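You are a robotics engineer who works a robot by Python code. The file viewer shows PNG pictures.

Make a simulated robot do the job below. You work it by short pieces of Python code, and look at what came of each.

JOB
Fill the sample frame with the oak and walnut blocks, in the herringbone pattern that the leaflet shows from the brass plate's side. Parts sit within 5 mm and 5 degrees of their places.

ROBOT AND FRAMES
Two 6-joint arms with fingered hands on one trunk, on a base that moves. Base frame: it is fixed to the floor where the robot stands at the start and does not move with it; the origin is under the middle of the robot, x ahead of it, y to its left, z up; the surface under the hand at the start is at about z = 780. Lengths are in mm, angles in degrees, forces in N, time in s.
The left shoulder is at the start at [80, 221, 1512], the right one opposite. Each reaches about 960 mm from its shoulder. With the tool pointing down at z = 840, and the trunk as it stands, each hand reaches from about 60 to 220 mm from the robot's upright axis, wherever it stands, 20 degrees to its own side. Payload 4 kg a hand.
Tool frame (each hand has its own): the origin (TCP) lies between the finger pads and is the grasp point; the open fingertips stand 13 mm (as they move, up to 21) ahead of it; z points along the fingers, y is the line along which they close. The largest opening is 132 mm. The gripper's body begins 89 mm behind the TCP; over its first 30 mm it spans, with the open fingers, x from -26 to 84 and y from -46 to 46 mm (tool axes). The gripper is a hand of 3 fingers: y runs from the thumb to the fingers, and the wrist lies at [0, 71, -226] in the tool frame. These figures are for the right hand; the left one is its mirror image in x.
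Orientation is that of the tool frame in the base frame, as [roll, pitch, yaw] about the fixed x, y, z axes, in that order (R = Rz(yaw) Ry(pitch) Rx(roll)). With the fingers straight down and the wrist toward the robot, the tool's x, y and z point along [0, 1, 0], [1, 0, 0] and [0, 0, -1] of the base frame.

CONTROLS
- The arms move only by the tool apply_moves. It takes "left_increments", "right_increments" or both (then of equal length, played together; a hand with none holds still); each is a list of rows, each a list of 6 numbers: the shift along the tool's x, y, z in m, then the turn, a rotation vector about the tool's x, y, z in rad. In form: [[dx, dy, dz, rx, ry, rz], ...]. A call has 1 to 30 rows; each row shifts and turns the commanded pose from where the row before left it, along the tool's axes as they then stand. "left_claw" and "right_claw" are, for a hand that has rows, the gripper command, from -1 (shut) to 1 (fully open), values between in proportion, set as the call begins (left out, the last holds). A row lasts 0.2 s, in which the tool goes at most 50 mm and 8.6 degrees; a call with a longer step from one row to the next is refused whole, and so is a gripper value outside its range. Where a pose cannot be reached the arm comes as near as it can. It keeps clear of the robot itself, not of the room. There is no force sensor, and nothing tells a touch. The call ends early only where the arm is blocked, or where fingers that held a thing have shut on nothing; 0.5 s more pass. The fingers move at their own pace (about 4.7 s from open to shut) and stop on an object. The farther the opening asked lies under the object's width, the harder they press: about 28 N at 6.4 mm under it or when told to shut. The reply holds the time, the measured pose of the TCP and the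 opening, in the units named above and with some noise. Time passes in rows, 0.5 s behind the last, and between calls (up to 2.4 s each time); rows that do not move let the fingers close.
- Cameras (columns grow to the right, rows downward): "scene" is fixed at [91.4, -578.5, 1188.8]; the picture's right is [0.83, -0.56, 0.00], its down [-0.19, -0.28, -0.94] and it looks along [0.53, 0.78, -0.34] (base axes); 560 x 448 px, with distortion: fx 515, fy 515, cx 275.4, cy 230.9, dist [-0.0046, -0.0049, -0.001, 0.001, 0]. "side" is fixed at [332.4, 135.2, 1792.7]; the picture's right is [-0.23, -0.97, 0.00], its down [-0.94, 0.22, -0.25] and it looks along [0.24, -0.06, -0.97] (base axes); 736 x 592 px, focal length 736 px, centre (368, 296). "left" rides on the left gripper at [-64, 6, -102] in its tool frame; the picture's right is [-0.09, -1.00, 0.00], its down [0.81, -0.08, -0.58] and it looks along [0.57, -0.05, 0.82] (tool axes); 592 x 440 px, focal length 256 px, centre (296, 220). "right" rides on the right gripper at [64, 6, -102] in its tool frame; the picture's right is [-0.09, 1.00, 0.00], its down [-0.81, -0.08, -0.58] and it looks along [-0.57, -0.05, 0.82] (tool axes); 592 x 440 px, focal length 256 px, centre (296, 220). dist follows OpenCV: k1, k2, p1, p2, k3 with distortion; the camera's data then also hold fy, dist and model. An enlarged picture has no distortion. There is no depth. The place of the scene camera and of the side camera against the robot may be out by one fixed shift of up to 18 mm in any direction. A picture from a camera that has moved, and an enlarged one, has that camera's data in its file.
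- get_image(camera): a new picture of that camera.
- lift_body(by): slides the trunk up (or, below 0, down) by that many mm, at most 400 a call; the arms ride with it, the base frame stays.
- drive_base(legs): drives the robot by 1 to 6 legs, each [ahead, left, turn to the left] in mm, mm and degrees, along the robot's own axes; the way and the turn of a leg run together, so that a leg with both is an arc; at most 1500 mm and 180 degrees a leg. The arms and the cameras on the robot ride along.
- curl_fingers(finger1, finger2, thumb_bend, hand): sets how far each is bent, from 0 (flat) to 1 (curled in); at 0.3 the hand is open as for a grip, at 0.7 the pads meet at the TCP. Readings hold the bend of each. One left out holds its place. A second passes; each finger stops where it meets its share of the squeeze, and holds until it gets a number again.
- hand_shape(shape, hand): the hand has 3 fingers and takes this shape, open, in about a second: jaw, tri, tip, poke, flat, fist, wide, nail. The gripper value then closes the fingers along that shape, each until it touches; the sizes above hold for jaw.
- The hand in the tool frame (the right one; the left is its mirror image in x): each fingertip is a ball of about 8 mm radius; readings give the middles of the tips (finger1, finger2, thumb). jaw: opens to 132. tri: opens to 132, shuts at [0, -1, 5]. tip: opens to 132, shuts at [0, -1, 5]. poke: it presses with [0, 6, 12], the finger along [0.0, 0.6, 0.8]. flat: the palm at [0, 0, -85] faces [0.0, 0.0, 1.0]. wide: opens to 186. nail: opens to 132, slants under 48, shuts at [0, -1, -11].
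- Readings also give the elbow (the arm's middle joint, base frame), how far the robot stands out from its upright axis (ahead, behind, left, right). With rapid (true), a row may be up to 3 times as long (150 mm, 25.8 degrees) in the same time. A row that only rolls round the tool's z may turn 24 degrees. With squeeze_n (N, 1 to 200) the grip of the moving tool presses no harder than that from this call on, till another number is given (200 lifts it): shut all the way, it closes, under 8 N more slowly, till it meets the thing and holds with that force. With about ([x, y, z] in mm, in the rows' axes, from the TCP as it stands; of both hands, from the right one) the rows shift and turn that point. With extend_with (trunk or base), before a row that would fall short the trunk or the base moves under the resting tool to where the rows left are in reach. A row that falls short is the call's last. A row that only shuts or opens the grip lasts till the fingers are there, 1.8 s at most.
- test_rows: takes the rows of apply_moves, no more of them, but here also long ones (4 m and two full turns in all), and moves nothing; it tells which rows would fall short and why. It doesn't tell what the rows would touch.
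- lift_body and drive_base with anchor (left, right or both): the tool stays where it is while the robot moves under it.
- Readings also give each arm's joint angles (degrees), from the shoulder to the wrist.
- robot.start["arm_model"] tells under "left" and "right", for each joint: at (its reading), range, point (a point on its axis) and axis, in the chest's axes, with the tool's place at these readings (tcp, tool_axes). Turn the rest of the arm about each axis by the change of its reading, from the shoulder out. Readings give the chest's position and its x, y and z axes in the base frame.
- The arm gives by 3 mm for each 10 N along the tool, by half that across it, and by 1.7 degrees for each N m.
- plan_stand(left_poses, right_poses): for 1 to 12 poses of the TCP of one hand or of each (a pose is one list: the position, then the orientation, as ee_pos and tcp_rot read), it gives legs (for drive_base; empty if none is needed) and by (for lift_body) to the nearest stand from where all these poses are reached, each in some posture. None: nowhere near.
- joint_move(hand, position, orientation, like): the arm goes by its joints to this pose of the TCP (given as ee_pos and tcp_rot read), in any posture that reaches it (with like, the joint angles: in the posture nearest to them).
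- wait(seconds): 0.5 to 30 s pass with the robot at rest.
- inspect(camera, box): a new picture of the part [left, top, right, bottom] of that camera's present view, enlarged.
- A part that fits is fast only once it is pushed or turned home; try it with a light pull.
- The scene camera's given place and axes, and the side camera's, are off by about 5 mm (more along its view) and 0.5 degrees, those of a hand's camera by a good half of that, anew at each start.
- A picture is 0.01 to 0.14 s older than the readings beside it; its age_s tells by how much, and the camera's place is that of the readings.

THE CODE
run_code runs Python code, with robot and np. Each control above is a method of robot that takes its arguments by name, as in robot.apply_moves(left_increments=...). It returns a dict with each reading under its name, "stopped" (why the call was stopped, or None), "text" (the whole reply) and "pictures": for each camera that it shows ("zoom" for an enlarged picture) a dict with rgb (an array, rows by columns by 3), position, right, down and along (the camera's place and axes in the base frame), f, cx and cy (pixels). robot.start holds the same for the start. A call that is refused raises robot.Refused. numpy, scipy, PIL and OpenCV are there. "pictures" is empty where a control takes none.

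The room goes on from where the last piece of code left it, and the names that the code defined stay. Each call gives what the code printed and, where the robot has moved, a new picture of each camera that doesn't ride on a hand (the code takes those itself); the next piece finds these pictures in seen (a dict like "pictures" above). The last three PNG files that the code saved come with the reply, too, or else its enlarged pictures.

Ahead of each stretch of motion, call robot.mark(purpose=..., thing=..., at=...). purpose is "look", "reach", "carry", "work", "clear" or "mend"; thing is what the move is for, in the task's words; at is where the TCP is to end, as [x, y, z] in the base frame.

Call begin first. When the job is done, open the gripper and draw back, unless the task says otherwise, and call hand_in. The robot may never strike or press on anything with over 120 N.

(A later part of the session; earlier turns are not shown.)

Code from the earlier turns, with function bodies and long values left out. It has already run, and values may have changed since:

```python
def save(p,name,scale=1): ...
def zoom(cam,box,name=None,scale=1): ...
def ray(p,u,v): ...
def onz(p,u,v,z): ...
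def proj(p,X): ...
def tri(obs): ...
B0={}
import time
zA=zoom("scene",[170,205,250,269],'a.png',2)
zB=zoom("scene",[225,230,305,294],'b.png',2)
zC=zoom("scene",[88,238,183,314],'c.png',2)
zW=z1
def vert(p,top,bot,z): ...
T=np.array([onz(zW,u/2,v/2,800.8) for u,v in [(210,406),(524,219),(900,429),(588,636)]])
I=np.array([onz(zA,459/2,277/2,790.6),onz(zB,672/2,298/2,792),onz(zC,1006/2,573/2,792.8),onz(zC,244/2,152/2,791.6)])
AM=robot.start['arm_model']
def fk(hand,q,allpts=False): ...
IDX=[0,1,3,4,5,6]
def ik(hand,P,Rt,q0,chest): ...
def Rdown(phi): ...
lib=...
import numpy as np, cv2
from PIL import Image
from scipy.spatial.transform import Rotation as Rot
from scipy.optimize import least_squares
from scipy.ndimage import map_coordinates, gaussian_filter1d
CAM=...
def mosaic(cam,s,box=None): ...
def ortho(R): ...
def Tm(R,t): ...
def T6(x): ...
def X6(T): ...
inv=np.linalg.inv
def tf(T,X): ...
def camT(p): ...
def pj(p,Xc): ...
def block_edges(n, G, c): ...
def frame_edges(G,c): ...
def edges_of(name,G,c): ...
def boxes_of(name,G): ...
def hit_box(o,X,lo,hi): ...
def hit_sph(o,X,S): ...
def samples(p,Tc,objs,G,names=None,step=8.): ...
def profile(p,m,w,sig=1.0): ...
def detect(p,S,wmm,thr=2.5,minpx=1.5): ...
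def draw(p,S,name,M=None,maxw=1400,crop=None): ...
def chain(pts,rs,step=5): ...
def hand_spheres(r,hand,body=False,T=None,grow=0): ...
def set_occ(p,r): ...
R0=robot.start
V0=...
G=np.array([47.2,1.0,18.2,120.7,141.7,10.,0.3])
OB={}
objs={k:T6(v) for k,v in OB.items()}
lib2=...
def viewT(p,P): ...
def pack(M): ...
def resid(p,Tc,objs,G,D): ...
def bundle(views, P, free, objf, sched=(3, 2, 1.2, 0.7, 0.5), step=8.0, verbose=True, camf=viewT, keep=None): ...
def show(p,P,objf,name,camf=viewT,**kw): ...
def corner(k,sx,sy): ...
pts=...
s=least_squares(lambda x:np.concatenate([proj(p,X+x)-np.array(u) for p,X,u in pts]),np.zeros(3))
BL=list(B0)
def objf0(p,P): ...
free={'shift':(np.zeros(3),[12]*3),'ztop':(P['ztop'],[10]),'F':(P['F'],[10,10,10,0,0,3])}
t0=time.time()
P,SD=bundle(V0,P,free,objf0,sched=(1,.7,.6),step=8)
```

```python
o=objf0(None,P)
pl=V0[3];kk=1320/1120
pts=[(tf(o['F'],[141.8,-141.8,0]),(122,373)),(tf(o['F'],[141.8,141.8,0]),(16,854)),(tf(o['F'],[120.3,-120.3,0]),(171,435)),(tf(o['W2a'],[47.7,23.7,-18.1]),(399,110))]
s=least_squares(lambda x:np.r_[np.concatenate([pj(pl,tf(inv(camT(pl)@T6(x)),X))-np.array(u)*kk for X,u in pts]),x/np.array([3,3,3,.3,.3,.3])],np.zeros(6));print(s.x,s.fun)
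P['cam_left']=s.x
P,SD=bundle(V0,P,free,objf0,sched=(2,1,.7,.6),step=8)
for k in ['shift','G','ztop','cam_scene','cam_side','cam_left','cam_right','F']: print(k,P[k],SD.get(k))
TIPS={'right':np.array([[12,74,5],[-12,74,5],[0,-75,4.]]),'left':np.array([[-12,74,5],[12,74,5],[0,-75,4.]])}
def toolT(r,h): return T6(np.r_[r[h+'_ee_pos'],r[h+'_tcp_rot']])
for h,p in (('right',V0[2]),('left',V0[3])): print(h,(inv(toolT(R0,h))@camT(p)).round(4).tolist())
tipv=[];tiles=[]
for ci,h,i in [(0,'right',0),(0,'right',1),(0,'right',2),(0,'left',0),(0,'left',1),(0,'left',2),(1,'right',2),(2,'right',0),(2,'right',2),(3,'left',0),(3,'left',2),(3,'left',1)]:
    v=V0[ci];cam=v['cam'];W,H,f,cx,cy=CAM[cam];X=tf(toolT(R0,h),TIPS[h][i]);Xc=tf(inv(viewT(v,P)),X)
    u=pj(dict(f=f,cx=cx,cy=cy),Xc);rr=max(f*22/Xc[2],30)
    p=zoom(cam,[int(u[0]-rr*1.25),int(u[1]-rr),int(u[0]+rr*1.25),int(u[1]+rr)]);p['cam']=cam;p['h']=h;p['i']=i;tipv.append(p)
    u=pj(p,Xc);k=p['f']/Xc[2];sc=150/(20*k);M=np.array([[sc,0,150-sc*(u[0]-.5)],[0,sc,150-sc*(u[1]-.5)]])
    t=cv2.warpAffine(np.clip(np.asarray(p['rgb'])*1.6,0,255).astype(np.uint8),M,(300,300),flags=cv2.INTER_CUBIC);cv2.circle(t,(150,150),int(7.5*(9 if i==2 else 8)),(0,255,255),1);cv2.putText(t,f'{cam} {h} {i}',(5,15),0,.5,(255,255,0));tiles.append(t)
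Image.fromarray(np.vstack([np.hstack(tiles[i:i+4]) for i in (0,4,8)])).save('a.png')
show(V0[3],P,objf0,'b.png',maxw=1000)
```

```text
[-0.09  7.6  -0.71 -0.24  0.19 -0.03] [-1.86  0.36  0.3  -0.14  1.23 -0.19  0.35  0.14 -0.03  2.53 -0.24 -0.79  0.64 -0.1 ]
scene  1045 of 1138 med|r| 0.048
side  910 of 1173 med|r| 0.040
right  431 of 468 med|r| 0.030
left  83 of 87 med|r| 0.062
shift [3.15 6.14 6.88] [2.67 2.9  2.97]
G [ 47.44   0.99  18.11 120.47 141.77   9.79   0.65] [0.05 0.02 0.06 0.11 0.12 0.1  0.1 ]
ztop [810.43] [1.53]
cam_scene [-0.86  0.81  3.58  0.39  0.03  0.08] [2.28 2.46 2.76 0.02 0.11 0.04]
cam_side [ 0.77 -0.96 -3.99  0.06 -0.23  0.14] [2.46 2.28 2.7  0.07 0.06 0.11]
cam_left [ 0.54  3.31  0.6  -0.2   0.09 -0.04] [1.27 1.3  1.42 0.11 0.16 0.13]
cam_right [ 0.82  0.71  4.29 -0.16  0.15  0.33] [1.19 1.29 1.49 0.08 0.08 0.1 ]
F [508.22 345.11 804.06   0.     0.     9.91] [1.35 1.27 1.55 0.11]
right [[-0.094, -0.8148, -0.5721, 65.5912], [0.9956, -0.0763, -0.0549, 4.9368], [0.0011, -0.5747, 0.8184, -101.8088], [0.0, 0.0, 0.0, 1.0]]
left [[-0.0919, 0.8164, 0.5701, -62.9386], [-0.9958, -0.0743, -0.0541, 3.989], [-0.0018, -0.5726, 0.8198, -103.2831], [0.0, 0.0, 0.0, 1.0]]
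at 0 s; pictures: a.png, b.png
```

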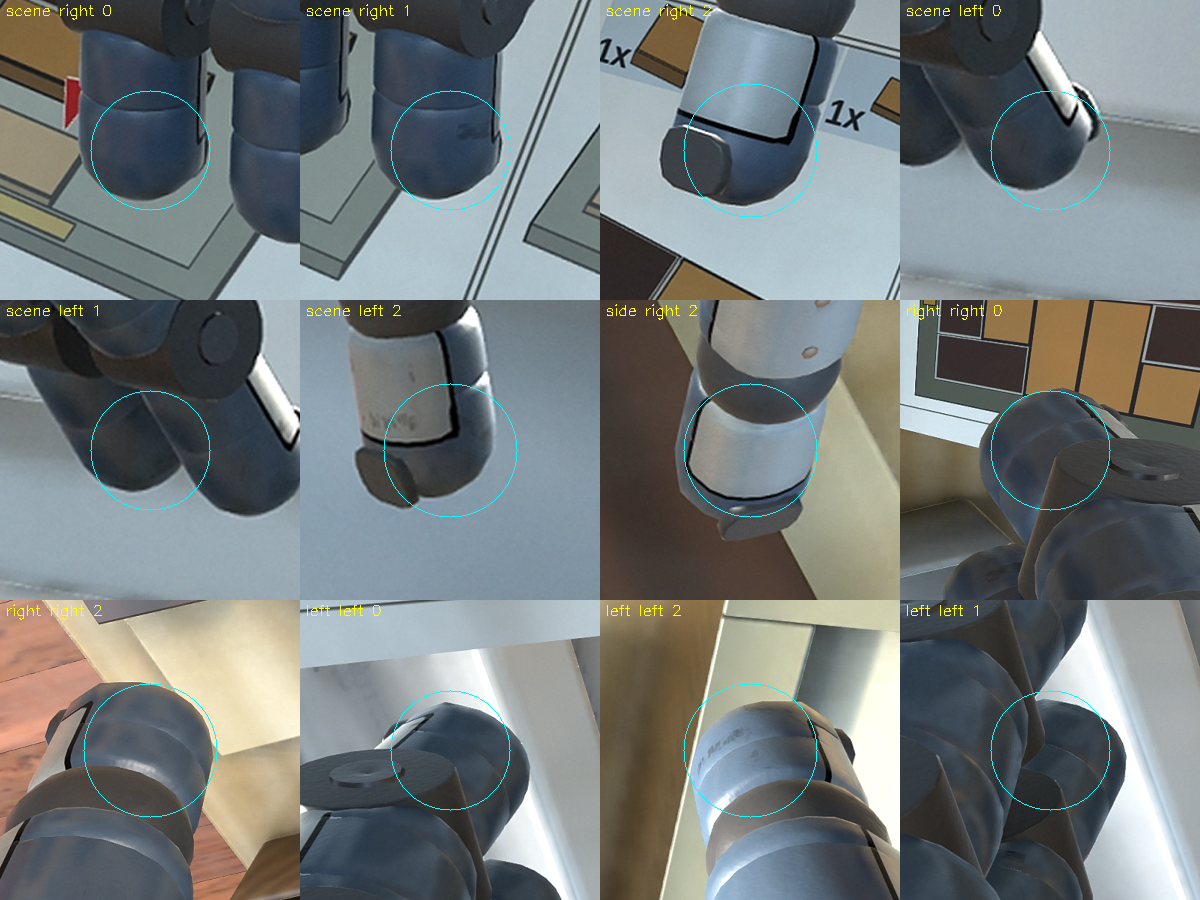

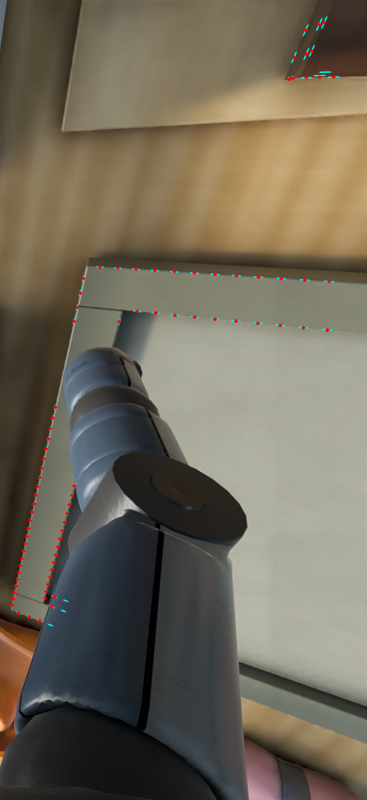

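```python
lib2=lib2.replace("keep=None):","keep=None,extra=None):").replace("return np.r_[r,(x-mu)/sg]","return np.r_[r,(x-mu)/sg,extra(P) if extra else []]");exec(lib2);open('lib2.py','w').write(lib2)
offs=[(-9,-12),(-15,-13),(-9,-13),(-22,-22),(-19,-21),(-22,-20),(-5,10),(-9,3),(-5,0),(18,17),(11,19),(14,11)]
for p,o_ in zip(tipv,offs):
    Xc=tf(inv(viewT(p,P))@toolT(R0,p['h']),TIPS[p['h']][p['i']]);p['k']=p['f']/Xc[2];p['q']=pj(p,Xc)+np.array(o_)/7.5*p['k']
def extra0(P):
    return np.concatenate([(pj(p,tf(inv(viewT(p,P))@toolT(R0,p['h'])@T6(P['t0'+p['h']]),TIPS[p['h']][p['i']]))-p['q'])/p['k']/.5 for p in tipv])
for h in('left','right'):
    P['t0'+h]=np.zeros(6);free['t0'+h]=(np.zeros(6),[.5,.5,.5,.1,.1,.1]);free['cam_'+h]=(np.zeros(6),[3,3,4,.3,.3,.3])
P,SD=bundle(V0,P,free,objf0,sched=(1,.7,.6),step=8,extra=extra0)
for k in P: print(k,P[k],SD.get(k))
print(extra0(P)*.5)
def cp(p,P):
    T=viewT(p,P);q=dict(p);q.update(position=T[:3,3],right=T[:3,0],down=T[:3,1],along=T[:3,2]);return q
sd0=dict(robot.start['pictures']['side'],cam='side');sc0=dict(robot.start['pictures']['scene'],cam='scene')
a=cp(sd0,P);b=cp(sc0,P)
print('table edge',onz(a,334,487,780),onz(a,720,315,780),onz(a,100,588,780))
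for z in (200,300,400): print('base front',z,onz(a,420,520,z),onz(a,510,502,z))
print('leaflet',tri([(a,272,219),(b,326,256)]),tri([(a,200,28),(b,376,116)]),tri([(a,531,127),(b,528,332)]))
print('board',tri([(a,293,237),(b,316,266)]),tri([(a,381,438),(b,188,318)]),tri([(a,638,326),(b,405,445)]))
print('tray',tri([(a,607,192),(b,522,369)]),tri([(a,37,320),(b,210,208)]))
o=objf0(None,P)
def poly(k): return tf(o[k],[[sx*(47.4+48*(int(k[1])-1))/2,sy*23.7,0] for sx,sy in[(1,1),(-1,1),(-1,-1),(1,-1)]])[:,:2].astype(np.float32)
def clear(X,excl): return min((round(-cv2.pointPolygonTest(poly(j),(float(X[0]),float(X[1])),True),1),j) for j in BL if j not in excl)
for k in BL:
    hl=(47.4+48*(int(k[1])-1))/2
    print(k,round(P[k][5]),'+y',[clear(tf(o[k],[x,32,0]),[k]) for x in(-12,0,12)],'-y',[clear(tf(o[k],[x,-32,0]),[k]) for x in(-12,0,12)])
    if k[1]!='3': print('      +x',[clear(tf(o[k],[hl+8.3,x,0]),[k]) for x in(-12,0,12)],'-x',[clear(tf(o[k],[-hl-8.3,x,0]),[k]) for x in(-12,0,12)])
```

```text
scene  1050 of 1142 med|r| 0.045
side  897 of 1171 med|r| 0.037
right  434 of 468 med|r| 0.026
left  84 of 93 med|r| 0.053
shift [4.75 4.5  5.27] [2.41 2.57 2.64]
G [ 47.44   0.99  18.1  120.6  141.98   9.8    0.62] [0.04 0.02 0.06 0.11 0.11 0.1  0.1 ]
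ztop [808.6] [0.42]
cam_scene [-1.94  1.29  4.15  0.41  0.09  0.1 ] [2.23 2.46 2.74 0.02 0.08 0.03]
cam_side [ 1.27 -2.14 -4.33 -0.01 -0.27  0.21] [2.46 2.24 2.69 0.06 0.05 0.08]
cam_left [-1.01  2.68  0.16  0.06  0.03 -0.19] [0.75 0.52 0.53 0.08 0.16 0.09]
cam_right [ 2.01  0.26  6.2  -0.26  0.17  0.4 ] [0.5  0.52 0.43 0.07 0.07 0.07]
W3a [451.28  11.19 811.09   0.     0.   -83.24] [0.45 0.57 0.1 ]
O3a [518.08  21.76 811.09   0.     0.   -81.51] [0.44 0.52 0.1 ]
W2a [586.87 114.8  811.09   0.     0.     6.18] [0.46 0.48 0.13]
O3b [643.57 -14.92 811.09   0.     0.   -79.68] [0.44 0.44 0.1 ]
O2 [695.05  61.38 811.09   0.     0.   -81.97] [0.45 0.44 0.15]
O1a [718.42 -61.81 811.09   0.     0.   -75.36] [0.46 0.43 0.21]
W1a [585.87 -21.24 811.09   0.     0.   -66.5 ] [0.44 0.47 0.24]
W2b [ 628.75 -131.78  811.09    0.      0.      3.85] [0.48 0.45 0.11]
W3b [ 664.48 -188.86  811.09    0.      0.     10.34] [0.52 0.44 0.09]
O3c [ 546.75 -180.23  811.09    0.      0.    -77.55] [0.51 0.5  0.09]
W1b [ 480.68 -185.62  811.09    0.      0.    -82.66] [0.53 0.55 0.16]
O1b [ 466.79 -105.48  811.09    0.      0.    -92.78] [0.48 0.56 0.16]
F [510.17 344.17 802.15   0.     0.     9.84] [0.64 0.57 0.44 0.09]
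t0left [ 0.56  0.05 -0.61  0.01 -0.    0.02] [0.42 0.43 0.41 0.09 0.1  0.09]
t0right [-0.42  0.08  0.53 -0.03 -0.    0.01] [0.41 0.44 0.39 0.09 0.1  0.09]
[-0.28  0.14  0.55  0.26 -0.22  0.38  0.11  0.43 -0.31  0.31  0.13  0.2   0.24 -0.3   0.94 -0.46 -1.19  0.29 -0.45 -0.41  0.01 -0.3  -0.04  0.36]
table edge [349.17 188.43 780.  ] [ 455.5  -397.74  780.  ] [294.1  513.38 780.  ]
base front 200 [249.77  56.6  200.  ] [ 241.95 -135.91  200.  ]
base front 300 [255.27  61.69 300.  ] [ 247.93 -118.8   300.  ]
base front 400 [260.76  66.79 400.  ] [ 253.91 -101.7   400.  ]
leaflet (array([743.6 , 193.04, 787.63]), [2.6, 2.6]) (array([ 882.87,  212.49, 1062.41]), [3.1, 3.1]) (array([ 798.29, -218.45,  787.81]), [2.6, 2.6])
board (array([706.15, 171.43, 783.25]), [2.5, 2.5]) (array([395.98, 112.57, 788.46]), [1.5, 1.5]) (array([ 466.55, -276.8 ,  787.41]), [0.7, 0.7])
tray (array([ 662.69, -286.96,  813.14]), [2.4, 2.4]) (array([656.37, 534.26, 823.41]), [0.5, 0.5])
W3a -83 +y [(11.6, 'O3a'), (11.9, 'O3a'), (12.3, 'O3a')] -y [(75.6, 'O3a'), (75.9, 'O3a'), (76.3, 'O3a')]
O3a -82 +y [(46.1, 'W1a'), (34.5, 'W1a'), (22.9, 'W1a')] -y [(11.5, 'W3a'), (11.9, 'W3a'), (12.3, 'W3a')]
W2a 6 +y [(63.7, 'O3a'), (72.8, 'O3a'), (81.6, 'O2')] -y [(42.0, 'O3b'), (35.9, 'O3b'), (33.3, 'O3b')]
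      +x [(21.4, 'O2'), (27.2, 'O2'), (36.3, 'O2')] -x [(1.7, 'O3a'), (12.6, 'O3a'), (24.6, 'O3a')]
O3b -80 +y [(9.8, 'O2'), (20.3, 'O2'), (26.9, 'O1a')] -y [(3.3, 'W1a'), (0.6, 'W1a'), (-2.1, 'W1a')]
O2 -82 +y [(73.2, 'O3b'), (72.6, 'O3b'), (72.1, 'O3b')] -y [(11.7, 'O3b'), (8.6, 'O3b'), (8.2, 'O3b')]
      +x [(26.4, 'O3b'), (38.4, 'O3b'), (44.4, 'O1a')] -x [(40.3, 'W2a'), (52.3, 'W2a'), (64.3, 'W2a')]
O1a -75 +y [(63.2, 'O2'), (73.4, 'O3b'), (74.3, 'O3b')] -y [(8.7, 'O3b'), (9.6, 'O3b'), (10.8, 'O3b')]
      +x [(38.1, 'O3b'), (48.2, 'O3b'), (59.0, 'O3b')] -x [(27.2, 'O3b'), (39.1, 'O3b'), (44.4, 'O2')]
W1a -66 +y [(5.8, 'O3b'), (3.0, 'O3b'), (0.3, 'O3b')] -y [(3.0, 'O3a'), (6.1, 'O3a'), (9.2, 'O3a')]
      +x [(36.8, 'O3a'), (26.9, 'O3b'), (15.2, 'O3b')] -x [(17.1, 'O3a'), (28.7, 'O3a'), (29.8, 'O3b')]
W2b 4 +y [(21.5, 'O3b'), (12.1, 'O3b'), (10.2, 'O3b')] -y [(8.4, 'W3b'), (7.1, 'W3b'), (5.7, 'W3b')]
      +x [(20.6, 'W3b'), (32.5, 'W3b'), (30.9, 'O1a')] -x [(9.6, 'O3c'), (11.4, 'O3c'), (13.2, 'O3c')]
W3b 10 +y [(5.2, 'W2b'), (3.9, 'W2b'), (2.5, 'W2b')] -y [(68.8, 'W2b'), (67.4, 'W2b'), (66.1, 'W2b')]
O3c -78 +y [(7.9, 'W2b'), (12.7, 'W3b'), (10.1, 'W3b')] -y [(9.6, 'W1b'), (10.6, 'W1b'), (11.7, 'W1b')]
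W1b -83 +y [(9.0, 'O3c'), (10.1, 'O3c'), (11.2, 'O3c')] -y [(49.5, 'O1b'), (61.3, 'O1b'), (73.1, 'O1b')]
      +x [(56.8, 'O3c'), (44.8, 'O3c'), (32.9, 'O3c')] -x [(26.3, 'O1b'), (24.2, 'O1b'), (22.1, 'O1b')]
O1b -93 +y [(22.1, 'O3c'), (12.5, 'O3c'), (10.5, 'O3c')] -y [(29.1, 'W3a'), (41.1, 'W3a'), (53.1, 'W1b')]
      +x [(28.2, 'W1b'), (26.1, 'W1b'), (23.9, 'W1b')] -x [(12.4, 'W3a'), (14.4, 'W3a'), (16.4, 'W3a')]
at 0 s; pictures: none, as the robot has not moved
```

```python
lib3=r'''
def nrm(v): v=np.array(v,float);return v/np.linalg.norm(v)
def rv(a,deg): return Rot.from_rotvec(nrm(a)*np.radians(deg)).as_matrix()
def wrap(a): return (a+180)%360-180
WR=np.array([0,70.7,-225.7]);A7=np.array([0,.643,-.766])
def aik(Pt,Rt,sh,head=0):
    # joint angles in the left arm's signs; sh: shoulder
    w=Pt+Rt@WR-sh;q1=np.degrees(np.arctan2(w[1],w[0]));r=np.hypot(w[0],w[1]);D=np.linalg.norm(w);L1,L2=376.9,344.0
    if D>L1+L2: return None,D
    e=np.degrees(np.arccos((D*D-L1*L1-L2*L2)/(2*L1*L2)));a=np.degrees(np.arctan2(r,-w[2]))-np.degrees(np.arctan2(L2*np.sin(np.radians(e)),L1+L2*np.cos(np.radians(e))))
    q2=a-6;q4=e+12.1;pf=np.radians(q2+q4+.22);Rz=rv([0,0,1],q1)
    fx=Rz@[np.sin(pf),0,-np.cos(pf)];fy=Rz@[0,1,0];fz=np.cross(fx,fy);h=-Rt@nrm(A7)
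    q6=-np.degrees(np.arccos(h@fx));q5=np.degrees(np.arctan2(-h@fy,-h@fz))
    x0=rv(-fx,q5)@fy;x=Rt[:,0];q7=np.degrees(np.arctan2(np.cross(x0,x)@(-h),x0@x))
    return np.array([wrap(q1-head),q2,0,q4,q5,q6,q7]),D
def margin(Pt,Rt,sh):
    q,D=aik(Pt,Rt,sh)
    if q is None: return -99,q
    return min((718-D)/3,115+q[5],172-abs(q[6])),q
'''
exec(lib3)
print(aik(toolT(R0,'left')[:3,3],toolT(R0,'left')[:3,:3],np.array([80,221,1512])),aik(toolT(R0,'right')[:3,3],toolT(R0,'right')[:3,:3],np.array([80,-221,1512])))
def cell(c,r): return tf(T6(P['F']),[48*(r-2),48*(2-c),0])[:2]
def bp(k,x=0): return tf(o[k],[x,0,0])[:2]
poses=[('L O3a',bp('O3a',10),188.5),('L row0',cell(1.2,0),189.8),('L W3a',bp('W3a'),186.8),('L col0',cell(0,2),279.8),
('R W3b',bp('W3b',37),280.3),('R col1',cell(1,3.77),279.8),('L O3c',bp('O3c',47),192.4),('L row1',cell(3,1),189.8),
('L W2b',bp('W2b'),183.9),('L col2',cell(2,3.5),189.8),('L O3b',bp('O3b',47),190.3),('L row2',cell(4,2),189.8),
('L W2a',bp('W2a',-14),276.2),('R W2a',bp('W2a',-14),276.2),('L col4',cell(4,.2),279.8),('R col4',cell(4,.2),279.8),('L W1b',bp('W1b'),187.3),('R W1b',bp('W1b'),187.3),('L 3,0',cell(3,0),189.8),('R 3,0',cell(3,0),279.8),
('L O1b',bp('O1b'),177.2),('R O1b',bp('O1b'),267.2),('L 0,4',cell(0,4),279.8),('R 0,4',cell(0,4),279.8),('L O1a',bp('O1a'),200),('L 4,4',cell(4,4),189.8),('L W1a',bp('W1a'),203.5),('L 3,4',cell(3,4),189.8),('L O2',bp('O2'),188),('L row3',cell(3.5,3),189.8)]
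for bx,by,hd in [(20,150,0),(20,140,10)]:
    print(bx,by,hd)
    for n,xy,phi in poses:
        s=np.array([bx,by,0])+rv([0,0,1],hd)@[80,221 if n[0]=='L' else -221,0]
        zs=[z for z in range(1100,1590,10) if min(margin(np.r_[xy,zz],Rdown(phi),s+[0,0,z])[0] for zz in(822,865))>1]
        m,q=margin(np.r_[xy,825],Rdown(phi),s+[0,0,1320])
        print('  ',n,xy.round(0),(zs[0],zs[-1]) if zs else None,None if q is None else q.round(0))
```

```text
(array([  -0.14,   37.57,    0.  ,   55.28,   -0.07, -104.38,    0.14]), np.float64(670.4380173530163)) (None, np.float64(724.4160937781575))
20 150 0
   L O3a [520.  12.] (1100, 1550) [ -47.   21.    0.   86.  -32.  -83. -128.]
   L row0 [409. 366.] (1230, 1580) [  -4.  -20.    0.  132.   -9.  -74. -167.]
   L W3a [451.  11.] (1150, 1580) [ -53.   14.    0.   96.  -34.  -88. -126.]
   L col0 [494. 439.] (1360, 1580) [  -0.    6.    0.  107.  -44. -114.  -98.]
   R W3b [ 701. -182.] (1310, 1360) [ -16.   46.    0.   44.  -37. -107.  -69.]
   R col1 [586. 406.] (1100, 1360) [  39.   47.    0.   42.  -36.  -71. -113.]
   L O3c [ 557. -226.] None None
   L row1 [471. 289.] (1170, 1580) [ -17.   -8.    0.  122.  -17.  -78. -155.]
   L W2b [ 629. -132.] (1100, 1250) None
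   L col2 [581. 356.] (1210, 1580) [  -4.    7.    0.  106.   -9.  -74. -167.]
   L O3b [652. -61.] (1100, 1330) [ -43.   52.    0.   33.  -35.  -63. -117.]
   L row2 [527. 250.] (1140, 1580) [ -21.    2.    0.  112.  -19.  -79. -152.]
   L W2a [573. 113.] (1430, 1460) [ -34.   33.    0.   67.  -36. -123.  -63.]
   R W2a [573. 113.] (1230, 1560) [  13.   19.    0.   90.  -40. -100. -107.]
   L col4 [441. 235.] (1510, 1580) [ -30.    6.    0.  107.  -42. -133.  -74.]
   R col4 [441. 235.] (1200, 1580) [  34.    9.    0.  104.  -36.  -93. -122.]
   L W1b [ 481. -186.] (1100, 1350) [ -61.   48.    0.   40.  -38.  -75. -106.]
   R W1b [ 481. -186.] (1160, 1580) [ -22.   -5.    0.  119.  -19.  -79. -153.]
   L 3,0 [424. 280.] (1180, 1580) [ -22.  -14.    0.  128.  -20.  -79. -151.]
   R 3,0 [424. 280.] (1170, 1580) [  40.   10.    0.  101.  -34.  -89. -127.]
   L O1b [ 467. -105.] (1100, 1490) [ -58.   29.    0.   74.  -32.  -79. -125.]
   R O1b [ 467. -105.] (1390, 1580) [ -16.    2.    0.  112.  -44. -117.  -96.]
   L 0,4 [588. 455.] (1320, 1550) [   2.   20.    0.   88.  -42. -109.  -96.]
   R 0,4 [588. 455.] (1100, 1270) None
   L O1a [718. -62.] None None
   L 4,4 [621. 266.] (1100, 1580) [ -15.   15.    0.   96.  -16.  -74. -156.]
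   L W1a [586. -21.] (1100, 1440) [ -45.   36.    0.   62.  -37.  -83. -112.]
   L 3,4 [613. 313.] (1100, 1580) [  -9.   12.    0.   99.  -12.  -73. -162.]
   L O2 [695.  61.] (1100, 1410) [ -31.   40.    0.   55.  -27.  -65. -136.]
   L row3 [570. 281.] (1120, 1580) [ -14.    7.    0.  106.  -16.  -76. -157.]
20 140 10
   L O3a [520.  12.] (1100, 1510) [ -44.   26.    0.   79.  -31.  -79. -129.]
   L row0 [409. 366.] (1240, 1580) [  -4.  -13.    0.  127.   -9.  -75. -167.]
   L W3a [451.  11.] (1120, 1560) [ -49.   18.    0.   91.  -32.  -85. -128.]
   L col0 [494. 439.] (1350, 1580) [  -0.   12.    0.  100.  -43. -113.  -97.]
   R W3b [ 701. -182.] (1360, 1420) [ -18.   38.    0.   58.  -38. -113.  -72.]
   R col1 [586. 406.] (1100, 1420) [  41.   39.    0.   57.  -35.  -75. -118.]
   L O3c [ 557. -226.] None None
   L row1 [471. 289.] (1150, 1580) [ -16.   -2.    0.  116.  -16.  -78. -156.]
   L W2b [ 629. -132.] (1100, 1110) None
   L col2 [581. 356.] (1190, 1580) [  -3.   12.    0.   98.   -9.  -72. -167.]
   L O3b [652. -61.] (1100, 1240) None
   L row2 [527. 250.] (1120, 1580) [ -19.    8.    0.  105.  -18.  -77. -153.]
   L W2a [573. 113.] (1390, 1410) [ -32.   40.    0.   55.  -35. -118.  -62.]
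   R W2a [573. 113.] (1250, 1580) [  14.   13.    0.   98.  -41. -101. -109.]
   L col4 [441. 235.] (1490, 1580) [ -28.   11.    0.  100.  -42. -130.  -75.]
   R col4 [441. 235.] (1210, 1580) [  36.    3.    0.  110.  -35.  -93. -125.]
   L W1b [ 481. -186.] (1100, 1300) [ -58.   57.    0.   22.  -40.  -66. -102.]
   R W1b [ 481. -186.] (1180, 1580) [ -26.  -10.    0.  124.  -21.  -80. -150.]
   L 3,0 [424. 280.] (1170, 1580) [ -19.   -8.    0.  123.  -19.  -79. -153.]
   R 3,0 [424. 280.] (1180, 1580) [  43.    6.    0.  107.  -33.  -89. -129.]
   L O1b [ 467. -105.] (1100, 1460) [ -55.   33.    0.   67.  -32.  -75. -127.]
   R O1b [ 467. -105.] (1400, 1580) [ -19.   -3.    0.  117.  -45. -119.  -95.]
   L 0,4 [588. 455.] (1300, 1510) [   1.   26.    0.   78.  -42. -107.  -93.]
   R 0,4 [588. 455.] (1100, 1350) [  44.   48.    0.   40.  -35.  -67. -117.]
   L O1a [718. -62.] None None
   L 4,4 [621. 266.] (1100, 1550) [ -13.   20.    0.   87.  -16.  -71. -157.]
   L W1a [586. -21.] (1100, 1390) [ -42.   42.    0.   51.  -37.  -78. -111.]
   L 3,4 [613. 313.] (1100, 1570) [  -8.   18.    0.   91.  -12.  -71. -162.]
   L O2 [695.  61.] (1100, 1340) [ -30.   49.    0.   38.  -28.  -57. -133.]
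   L row3 [570. 281.] (1100, 1580) [ -13.   12.    0.   99.  -15.  -74. -158.]
at 0 s; pictures: none, as the robot has not moved
```

```python
lib4=r'''
def pose(xyz,phi): return Tm(Rdown(phi),xyz)
def phi_of(T): return np.degrees(np.arctan2(T[1,1],T[0,1]))%360
def sm(s,a=0,b=1): s=np.clip((s-a)/(b-a),0,1);return s*s*(3-2*s)
def lin(s,a=0,b=1): return np.clip((s-a)/(b-a),0,1)
def curve(pts,rad=60,n=400):
    pts=[np.array(p,float) for p in pts];Q=[pts[0]];rad=np.broadcast_to(rad,max(len(pts)-2,1))
    for i in range(1,len(pts)-1):
        a,b,c=pts[i-1:i+2];la,lc=np.linalg.norm(a-b),np.linalg.norm(c-b)
        ra=min(rad[i-1],la*(.5 if i>1 else 1));rc=min(rad[i-1],lc*(.5 if i<len(pts)-2 else 1))
        A=b+(a-b)/la*ra;Cc=b+(c-b)/lc*rc
        for t in np.linspace(0,1,20): Q.append((1-t)**2*A+2*t*(1-t)*b+t*t*Cc)
    Q.append(pts[-1]);Q=np.array(Q);d=np.r_[0,np.cumsum(np.linalg.norm(np.diff(Q,axis=0),axis=1)+1e-9)]
    return np.stack([np.interp(np.linspace(0,d[-1],n),d,Q[:,j]) for j in range(3)],1)
def dense(T0,T1,via=(),rad=60,turn=(0,1)):
    X=curve([T0[:3,3],*via,T1[:3,3]],rad);r=Rot.from_matrix(T1[:3,:3]@T0[:3,:3].T).as_rotvec();S=np.linspace(0,1,len(X))
    f=(lambda s:s) if turn==(0,1) else (lambda s:.5*sm(s,*turn)+.5*lin(s,*turn))
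    return [Tm(Rot.from_rotvec(r*f(s)).as_matrix()@T0[:3,:3],x) for s,x in zip(S,X)]
def timed(D,v=42,w=7.8,ramp=3,N=None):
    c=np.r_[0,np.cumsum([max(np.linalg.norm(b[:3,3]-a[:3,3])/v,np.degrees(Rot.from_matrix(a[:3,:3].T@b[:3,:3]).magnitude())/w,1e-9) for a,b in zip(D[:-1],D[1:])])]
    prof=lambda n:np.minimum(1,np.minimum(np.arange(n)+.7,np.arange(n)[::-1]+.5)/(ramp+1e-9))
    if N is None:
        N=1
        while prof(N).sum()<c[-1]: N+=1
    u=np.r_[0,np.cumsum(prof(N))];u=u/u[-1]*c[-1];out=[]
    for x in np.interp(u,c,np.arange(len(D))):
        i=min(int(x),len(D)-2);t=x-i;a,b=D[i],D[i+1]
        out.append(Tm(a[:3,:3]@Rot.from_rotvec(Rot.from_matrix(a[:3,:3].T@b[:3,:3]).as_rotvec()*t).as_matrix(),a[:3,3]*(1-t)+b[:3,3]*t))
    return out
def rows_of(Ts):
    out=[]
    for a,b in zip(Ts[:-1],Ts[1:]):
        d=inv(a)@b;out.append([*map(float,d[:3,3]/1000),*map(float,Rot.from_matrix(d[:3,:3]).as_rotvec())])
    return out
def claw(mm): return float(mm/66-1)
def shoulder(r,h): return np.array(r['chest position'])+np.array(r['chest axes']).T@np.array([74,221 if h=='left' else -221,0])
def rep(r,h='left'):
    print('t',r['t'],'stopped',r['stopped'],'base',r['robot x, y, heading'],'chest z',r['chest position'][2])
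    for hh in ([h] if h!='both' else ['left','right']):
        print(hh,r[hh+'_ee_pos'],r[hh+'_tcp_rot'],'gap',r[hh+'_finger_gap'],'tips',r[hh+'_fingertips'],'q',r[hh+'_joint angles'])
    ex=[l for l in r['text'].split('\n') if not any(l.startswith(k) for k in('t:','left_','right_','trunk travel','robot x','stands out','chest'))]
    if ex: print(ex)
'''
exec(lib4)
RD=R0
TL=toolT(R0,'left');TR=toolT(R0,'right')
g=bp('O3a');ph=P['O3a'][5]-90
X=curve([TL[:3,3],[g[0]+20,g[1]+20,950],[g[0],g[1],858]],80);S=np.linspace(0,1,len(X))
tilt=Rot.from_matrix(Rdown(0).T@TL[:3,:3]).as_rotvec()
DL=[Tm(Rdown(ph*lin(s,0,.93))@Rot.from_rotvec(tilt*(1-sm(s,.15,.8))).as_matrix(),x) for s,x in zip(S,X)]
TsL=timed(DL,w=8.2);print(len(TsL))
TsR=timed(dense(TR,pose([690,-215,980],266)),N=len(TsL)-1)
for a,b in zip(TsL[::3],TsR[::3]): print(a[:3,3].round(0),aik(a[:3,3],a[:3,:3],shoulder(R0,'left')-[0,0,4])[0],aik(b[:3,3],b[:3,:3],shoulder(R0,'right')+[2,0,-5]))
print(aik(TsR[-1][:3,3],TsR[-1][:3,:3],np.array([135,-75,1508])))
print(robot.test_rows(left_increments=rows_of(TsL),right_increments=rows_of(TsR))['text'])
```

```text
26
[730. 220. 988.] [  -0.21   37.5     0.     56.12   -0.06 -105.16    0.21] (array([   5.75,   57.61,    0.  ,   16.82,   -4.  , -114.57,   -5.99]), np.float64(720.2899153491229))
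[711. 203. 984.] [  -0.83   33.9     0.     61.74   -2.74 -106.85  -13.5 ] (array([   4.56,   58.27,    0.  ,   15.36,   -8.14, -113.16,  -12.2 ]), np.float64(720.6093486472204))
[678. 172. 977.] [  -2.34   29.66    0.     67.83   -7.35 -107.25  -37.38] (array([   2.52,   56.13,    0.  ,   19.6 ,  -15.43, -113.09,  -23.64]), np.float64(719.359678637316))
[646. 142. 971.] [  -6.12   28.57    0.     69.05  -14.7  -106.99  -58.98] (array([   0.58,   53.06,    0.  ,   25.61,  -22.36, -112.44,  -35.47]), np.float64(715.906222555128))
[615. 113. 965.] [ -12.38   26.76    0.     71.11  -24.38 -104.51  -77.48] (array([  -1.22,   49.9 ,    0.  ,   31.65,  -28.5 , -110.4 ,  -47.23]), np.float64(710.4515792830873))
[584.  84. 958.] [-19.84  22.16   0.    76.51 -33.1  -98.43 -93.31] (array([  -2.84,   46.76,    0.  ,   37.52,  -33.5 , -107.04,  -58.67]), np.float64(703.2793383470223))
[554.  57. 940.] [ -26.37   15.35    0.     82.55  -37.09  -87.   -106.98] (array([  -4.26,   43.7 ,    0.  ,   43.09,  -37.15, -102.54,  -69.67]), np.float64(694.7520825354401))
[532.  36. 907.] [ -29.02    9.28    0.     84.95  -32.94  -71.02 -122.52] (array([ -5.42,  40.76,   0.  ,  48.3 , -39.34, -97.14, -80.29]), np.float64(685.3069753624094))
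[520.  23. 865.] [ -29.49    6.9     0.     80.85  -27.89  -57.75 -133.36] (array([ -6.13,  38.61,   0.  ,  52.04, -40.  , -92.49, -88.39]), np.float64(677.6466252660181))
(array([ -20.94,   34.62,    0.  ,   58.78,  -39.26, -103.61,  -79.2 ]), np.float64(662.028911112593))
every row is in reach
left fingertips at the last pose, as now bent (base frame): [[440.0, 24.0, 855.0], [444.0, 0.0, 855.0], [589.0, 34.0, 856.0]]
right fingertips at the last pose, as now bent (base frame): [[692.0, -290.0, 976.0], [669.0, -288.0, 976.0], [691.0, -140.0, 977.0]]
at 0 s; pictures: scene, side
```

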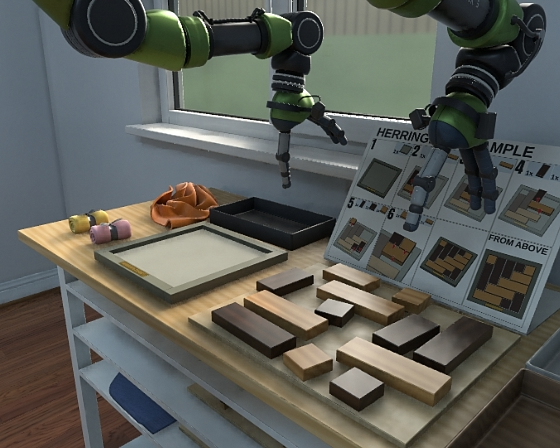

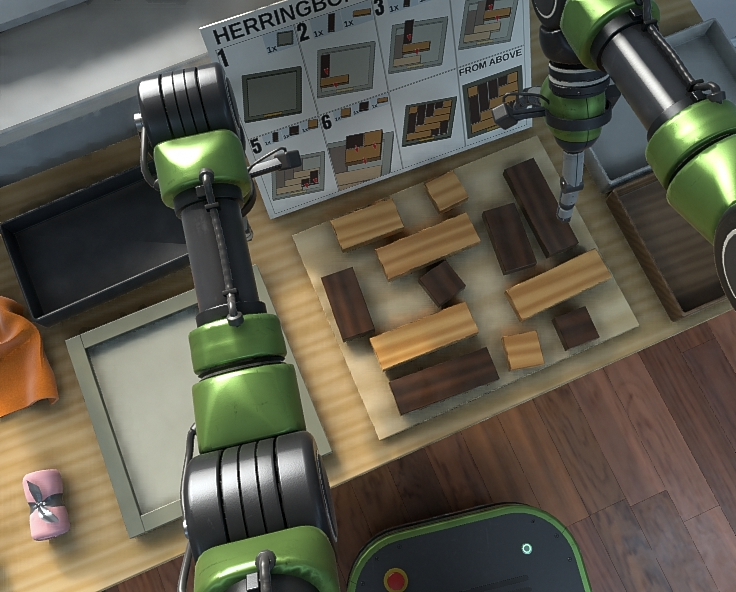

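```python
robot.mark(purpose="reach",thing="long oak block",at=[float(g[0]),float(g[1]),816])
RD=robot.apply_moves(left_increments=rows_of(TsL),right_increments=rows_of(TsR),left_claw=claw(54),right_claw=claw(62))
CMD={'left':TsL[-1],'right':TsR[-1]}
rep(RD,'both');print(X6(CMD['left']),X6(CMD['right']),RD['pictures'].keys())
R1=RD
V1=[set_occ(mosaic('left',2),RD),set_occ(mosaic('right',2),RD)]
for h,p in zip(('left','right'),V1): print(h,X6(inv(toolT(RD,h))@camT(p)),X6(inv(toolT(R0,h))@camT(V0[3 if h=='left' else 2])))
show(V1[0],P,objf0,'a.png',maxw=1100);show(V1[1],P,objf0,'b.png',maxw=1100)
```

```text
t 6.3 stopped None base [0.2, 2.2, 0.1] chest z 1511.5
left [515.0, 23.4, 860.0] [-179.9, 0.0, -81.5] gap 53.3 tips [[-12.7, 34.7, 5.5], [11.9, 34.8, 5.1], [-0.3, -35.3, 4.2]] q [-30.0, 6.1, 0.0, 80.9, -28.6, -56.9, -132.1]
right [685.5, -214.4, 981.0] [-180.0, 0.0, -4.1] gap 61.2 tips [[12.4, 39.5, 4.7], [-11.8, 39.3, 5.5], [-0.1, -40.2, 3.8]] q [6.3, 37.4, 0.0, 54.1, 40.1, -92.5, 89.2]
["left joints allow a turn about the tool's z of: [20.0, -320.0]", "right joints allow a turn about the tool's z of: [80.0, -40.0]"]
[518.08  21.76 858.   180.     0.   -81.51] [ 690. -215.  980.  180.    0.   -4.] dict_keys([])
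left [ -62.73    6.22 -102.11  -35.14    0.02  -95.27] [ -62.94    3.99 -103.28  -34.93    0.1   -95.28]
right [  65.04    7.97 -101.6   -35.11   -0.21   95.31] [  65.59    4.94 -101.81  -35.08   -0.06   95.39]
at 6 s; pictures: scene, side, a.png, b.png
```

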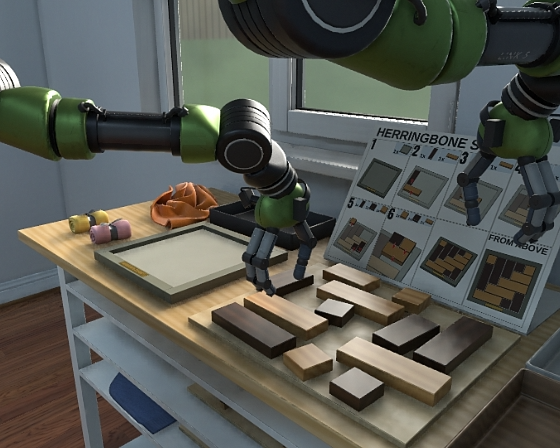

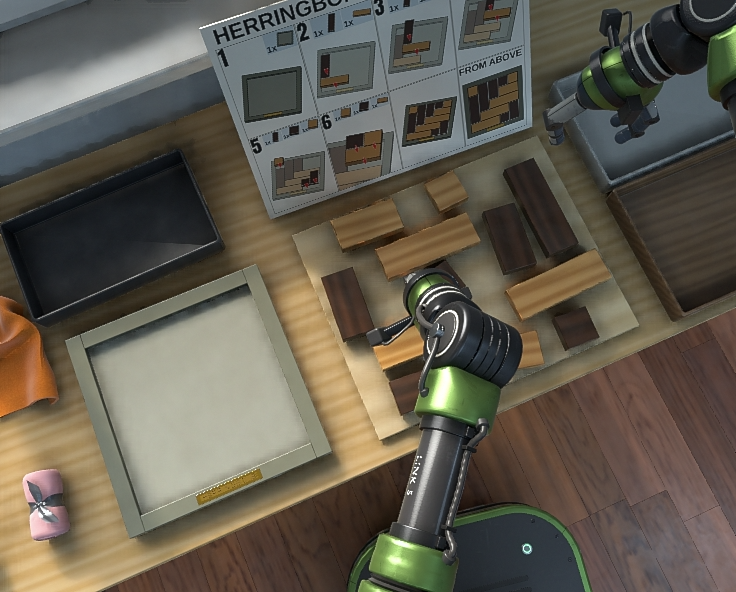

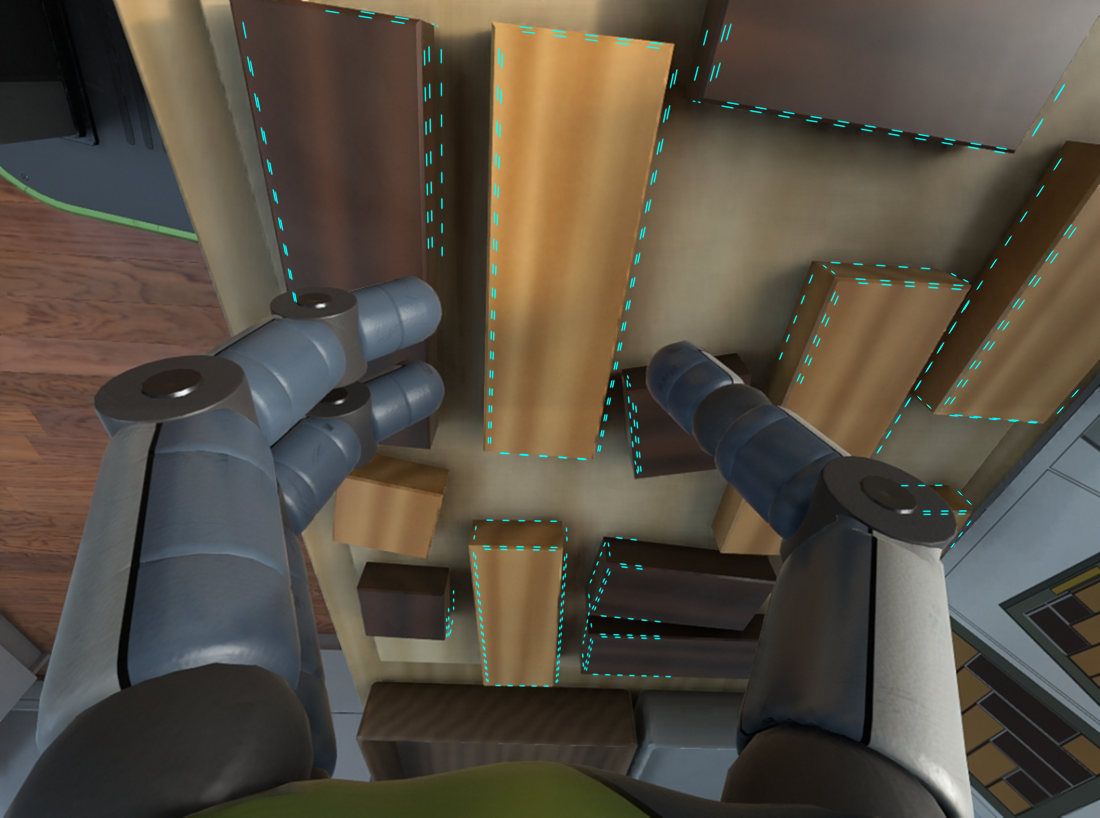

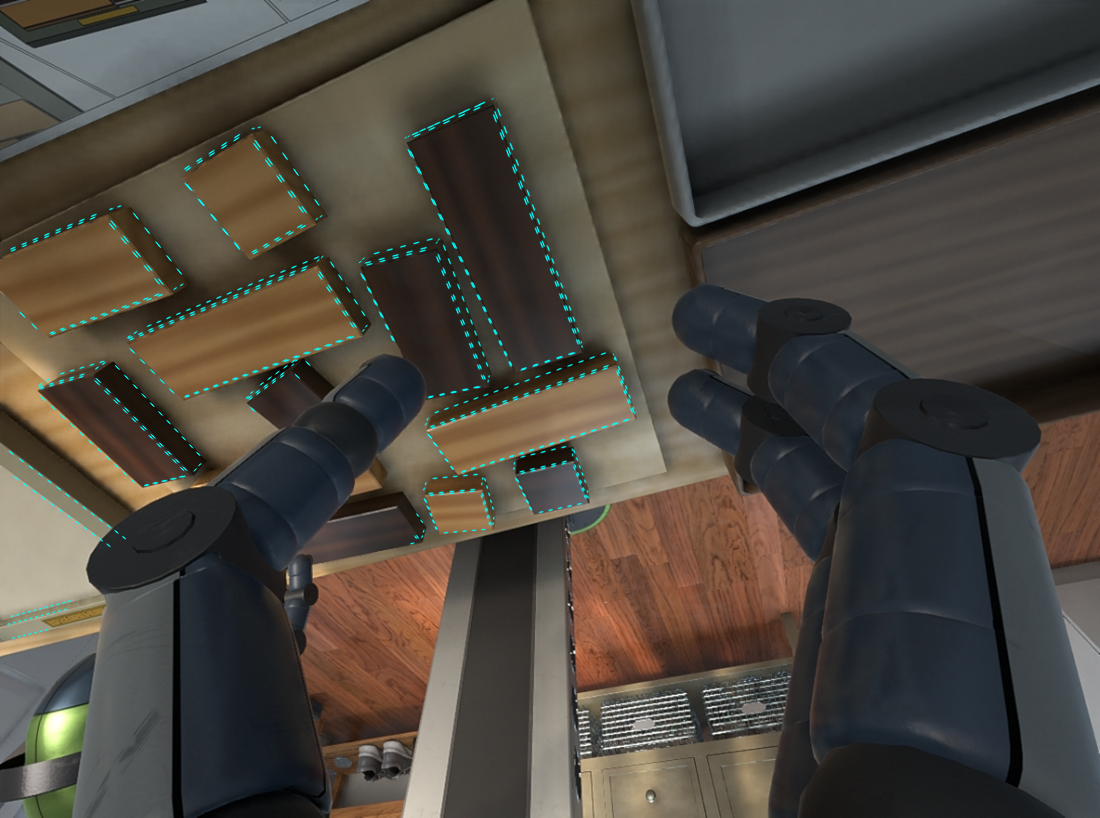

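```python
lib5=r'''
def tips_of(r,h):
    t=np.array(r[h+'_fingertips']);s=1 if h=='right' else -1;y=(t[0,1]+t[1,1])/2;z=(t[:,2].sum()+1)/3;z=5 if abs(z-5)<.7 else z
    return np.array([[12*s,y,z],[-12*s,y,z],[0,t[2,1],z-1]])
def hand_spheres(r,hand,body=False,T=None,grow=0):
    if T is None: T=T6(np.r_[r[hand+'_ee_pos'],r[hand+'_tcp_rot']])
    S=[]
    for i,t in enumerate(tips_of(r,hand)):
        e=1.2 if i==2 else 0;sg=-1 if i==2 else 1;a=np.radians(np.interp(abs(t[1]),[8,35,60,74],[35,22,5,-10]));d=np.array([0,sg*np.sin(a),-np.cos(a)])
        S+=chain([t,t+12*d,t+24*d,t+55*d,[t[0],sg*36,-100]],[10+e,10.5+e,14+e,18+e,18+e])
    if body:
        S+=chain([[0,0,-115],[0,71,-226]],[55,65],15)
        sx=64 if hand=='right' else -64
        S+=chain([[0,0,-125],[sx*1.15,6,-115]],[25,30],10)
    S=np.array(S);S[:,:3]=tf(T,S[:,:3])
    if body:
        S=np.r_[S,np.array(chain([tf(T,[0,71,-226]),r[hand+'_elbow'],shoulder(r,hand)],[55,75,80],20))]
    S[:,3]+=grow
    return S
def ball_pts(p,Tc,Tt,tip,i,rad,w):
    sg=-1 if i==2 else 1;a=np.radians(np.interp(abs(tip[1]),[8,35,60,74],[35,22,5,-10]));d=np.array([0,-sg*np.sin(a+.3),np.cos(a+.3)])
    A=inv(Tc)@Tt;c=tf(A,tip);v=nrm(c);e1=A[:3,:3]@d;e1=nrm(e1-v*(e1@v));e2=np.cross(v,e1);S=[]
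    f=lambda t:pj(p,c+rad*(e1*np.cos(t)+e2*np.sin(t)))
    for t in np.radians(np.arange(-70,71,10)): S.append(dict(a=f(t-.08),u=f(t),b=f(t+.08),k=p['f']/c[2]))
    return S,detect(p,S,w)
def ball_res(p,Tc,Tt,tip,rad,Q):
    c=tf(inv(Tc)@Tt,tip);d=np.c_[(Q[:,0]-p['cx'])/p['f'],(Q[:,1]-p['cy'])/p['f'],np.ones(len(Q))];d/=np.linalg.norm(d,axis=1)[:,None]
    return np.linalg.norm(np.cross(d,c),axis=1)-rad
'''
exec(lib5)
for p in V1: set_occ(p,R1)
V1[0]['id']='v1l';V1[1]['id']='v1r';P['v1l']=np.zeros(6);P['v1r']=np.zeros(6)
fr={k:(np.zeros(6),[4,4,4,.5,.5,.5]) for k in('v1l','v1r')}
P,SD=bundle(V1,P,fr,objf0,sched=(4,3,2,1,.7,.5))
print(P['v1l'],P['v1r'])
V1.append(set_occ(mosaic('side',4,[55,150,620,545]),R1))
tiles=[];tip1=[]
for cam,h,i in [('scene','left',0),('scene','left',1),('scene','left',2),('scene','right',1),('scene','right',2),('side','right',2),('left','left',0),('left','left',1),('left','left',2),('right','right',0),('right','right',1),('right','right',2)]:
    v={'scene':V0[0],'side':V0[1],'left':V1[0],'right':V1[1]}[cam];W,H,f,cx,cy=CAM[cam];X=tf(toolT(R1,h),tips_of(R1,h)[i]);Xc=tf(inv(viewT(v,P)),X)
    u=pj(dict(f=f,cx=cx,cy=cy),Xc);rr=max(f*22/Xc[2],30)
    p=zoom(cam,[int(u[0]-rr*1.25),int(u[1]-rr),int(min(W,u[0]+rr*1.25)),int(u[1]+rr)]);p.update(cam=cam,h=h,i=i,id=v.get('id'));tip1.append(p)
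    u=pj(p,Xc);k=p['f']/Xc[2];p['u0']=u;p['k']=k;sc=150/(20*k);M=np.array([[sc,0,150-sc*(u[0]-.5)],[0,sc,150-sc*(u[1]-.5)]])
    t=cv2.warpAffine(np.clip(np.asarray(p['rgb'])*1.3,0,255).astype(np.uint8),M,(300,300),flags=cv2.INTER_CUBIC);cv2.circle(t,(150,150),int(7.5*(9 if i==2 else 8)),(0,255,255),1);cv2.putText(t,f'{cam} {h} {i}',(5,15),0,.5,(255,255,0));tiles.append(t)
Image.fromarray(np.vstack([np.hstack(tiles[i:i+4]) for i in (0,4,8)])).save('a.png')
print(robot.get_image(camera='left')['text'],robot.get_image(camera='left')['taken'])
```

```text
left v1l 475 of 560 med|r| 0.068
right v1r 639 of 752 med|r| 0.100
[ 2.05  0.62  0.24  0.06  0.02 -0.05] [-1.01 -0.72 -1.32  0.07 -0.03 -0.05]
taken
at 6 s; pictures: a.png
```

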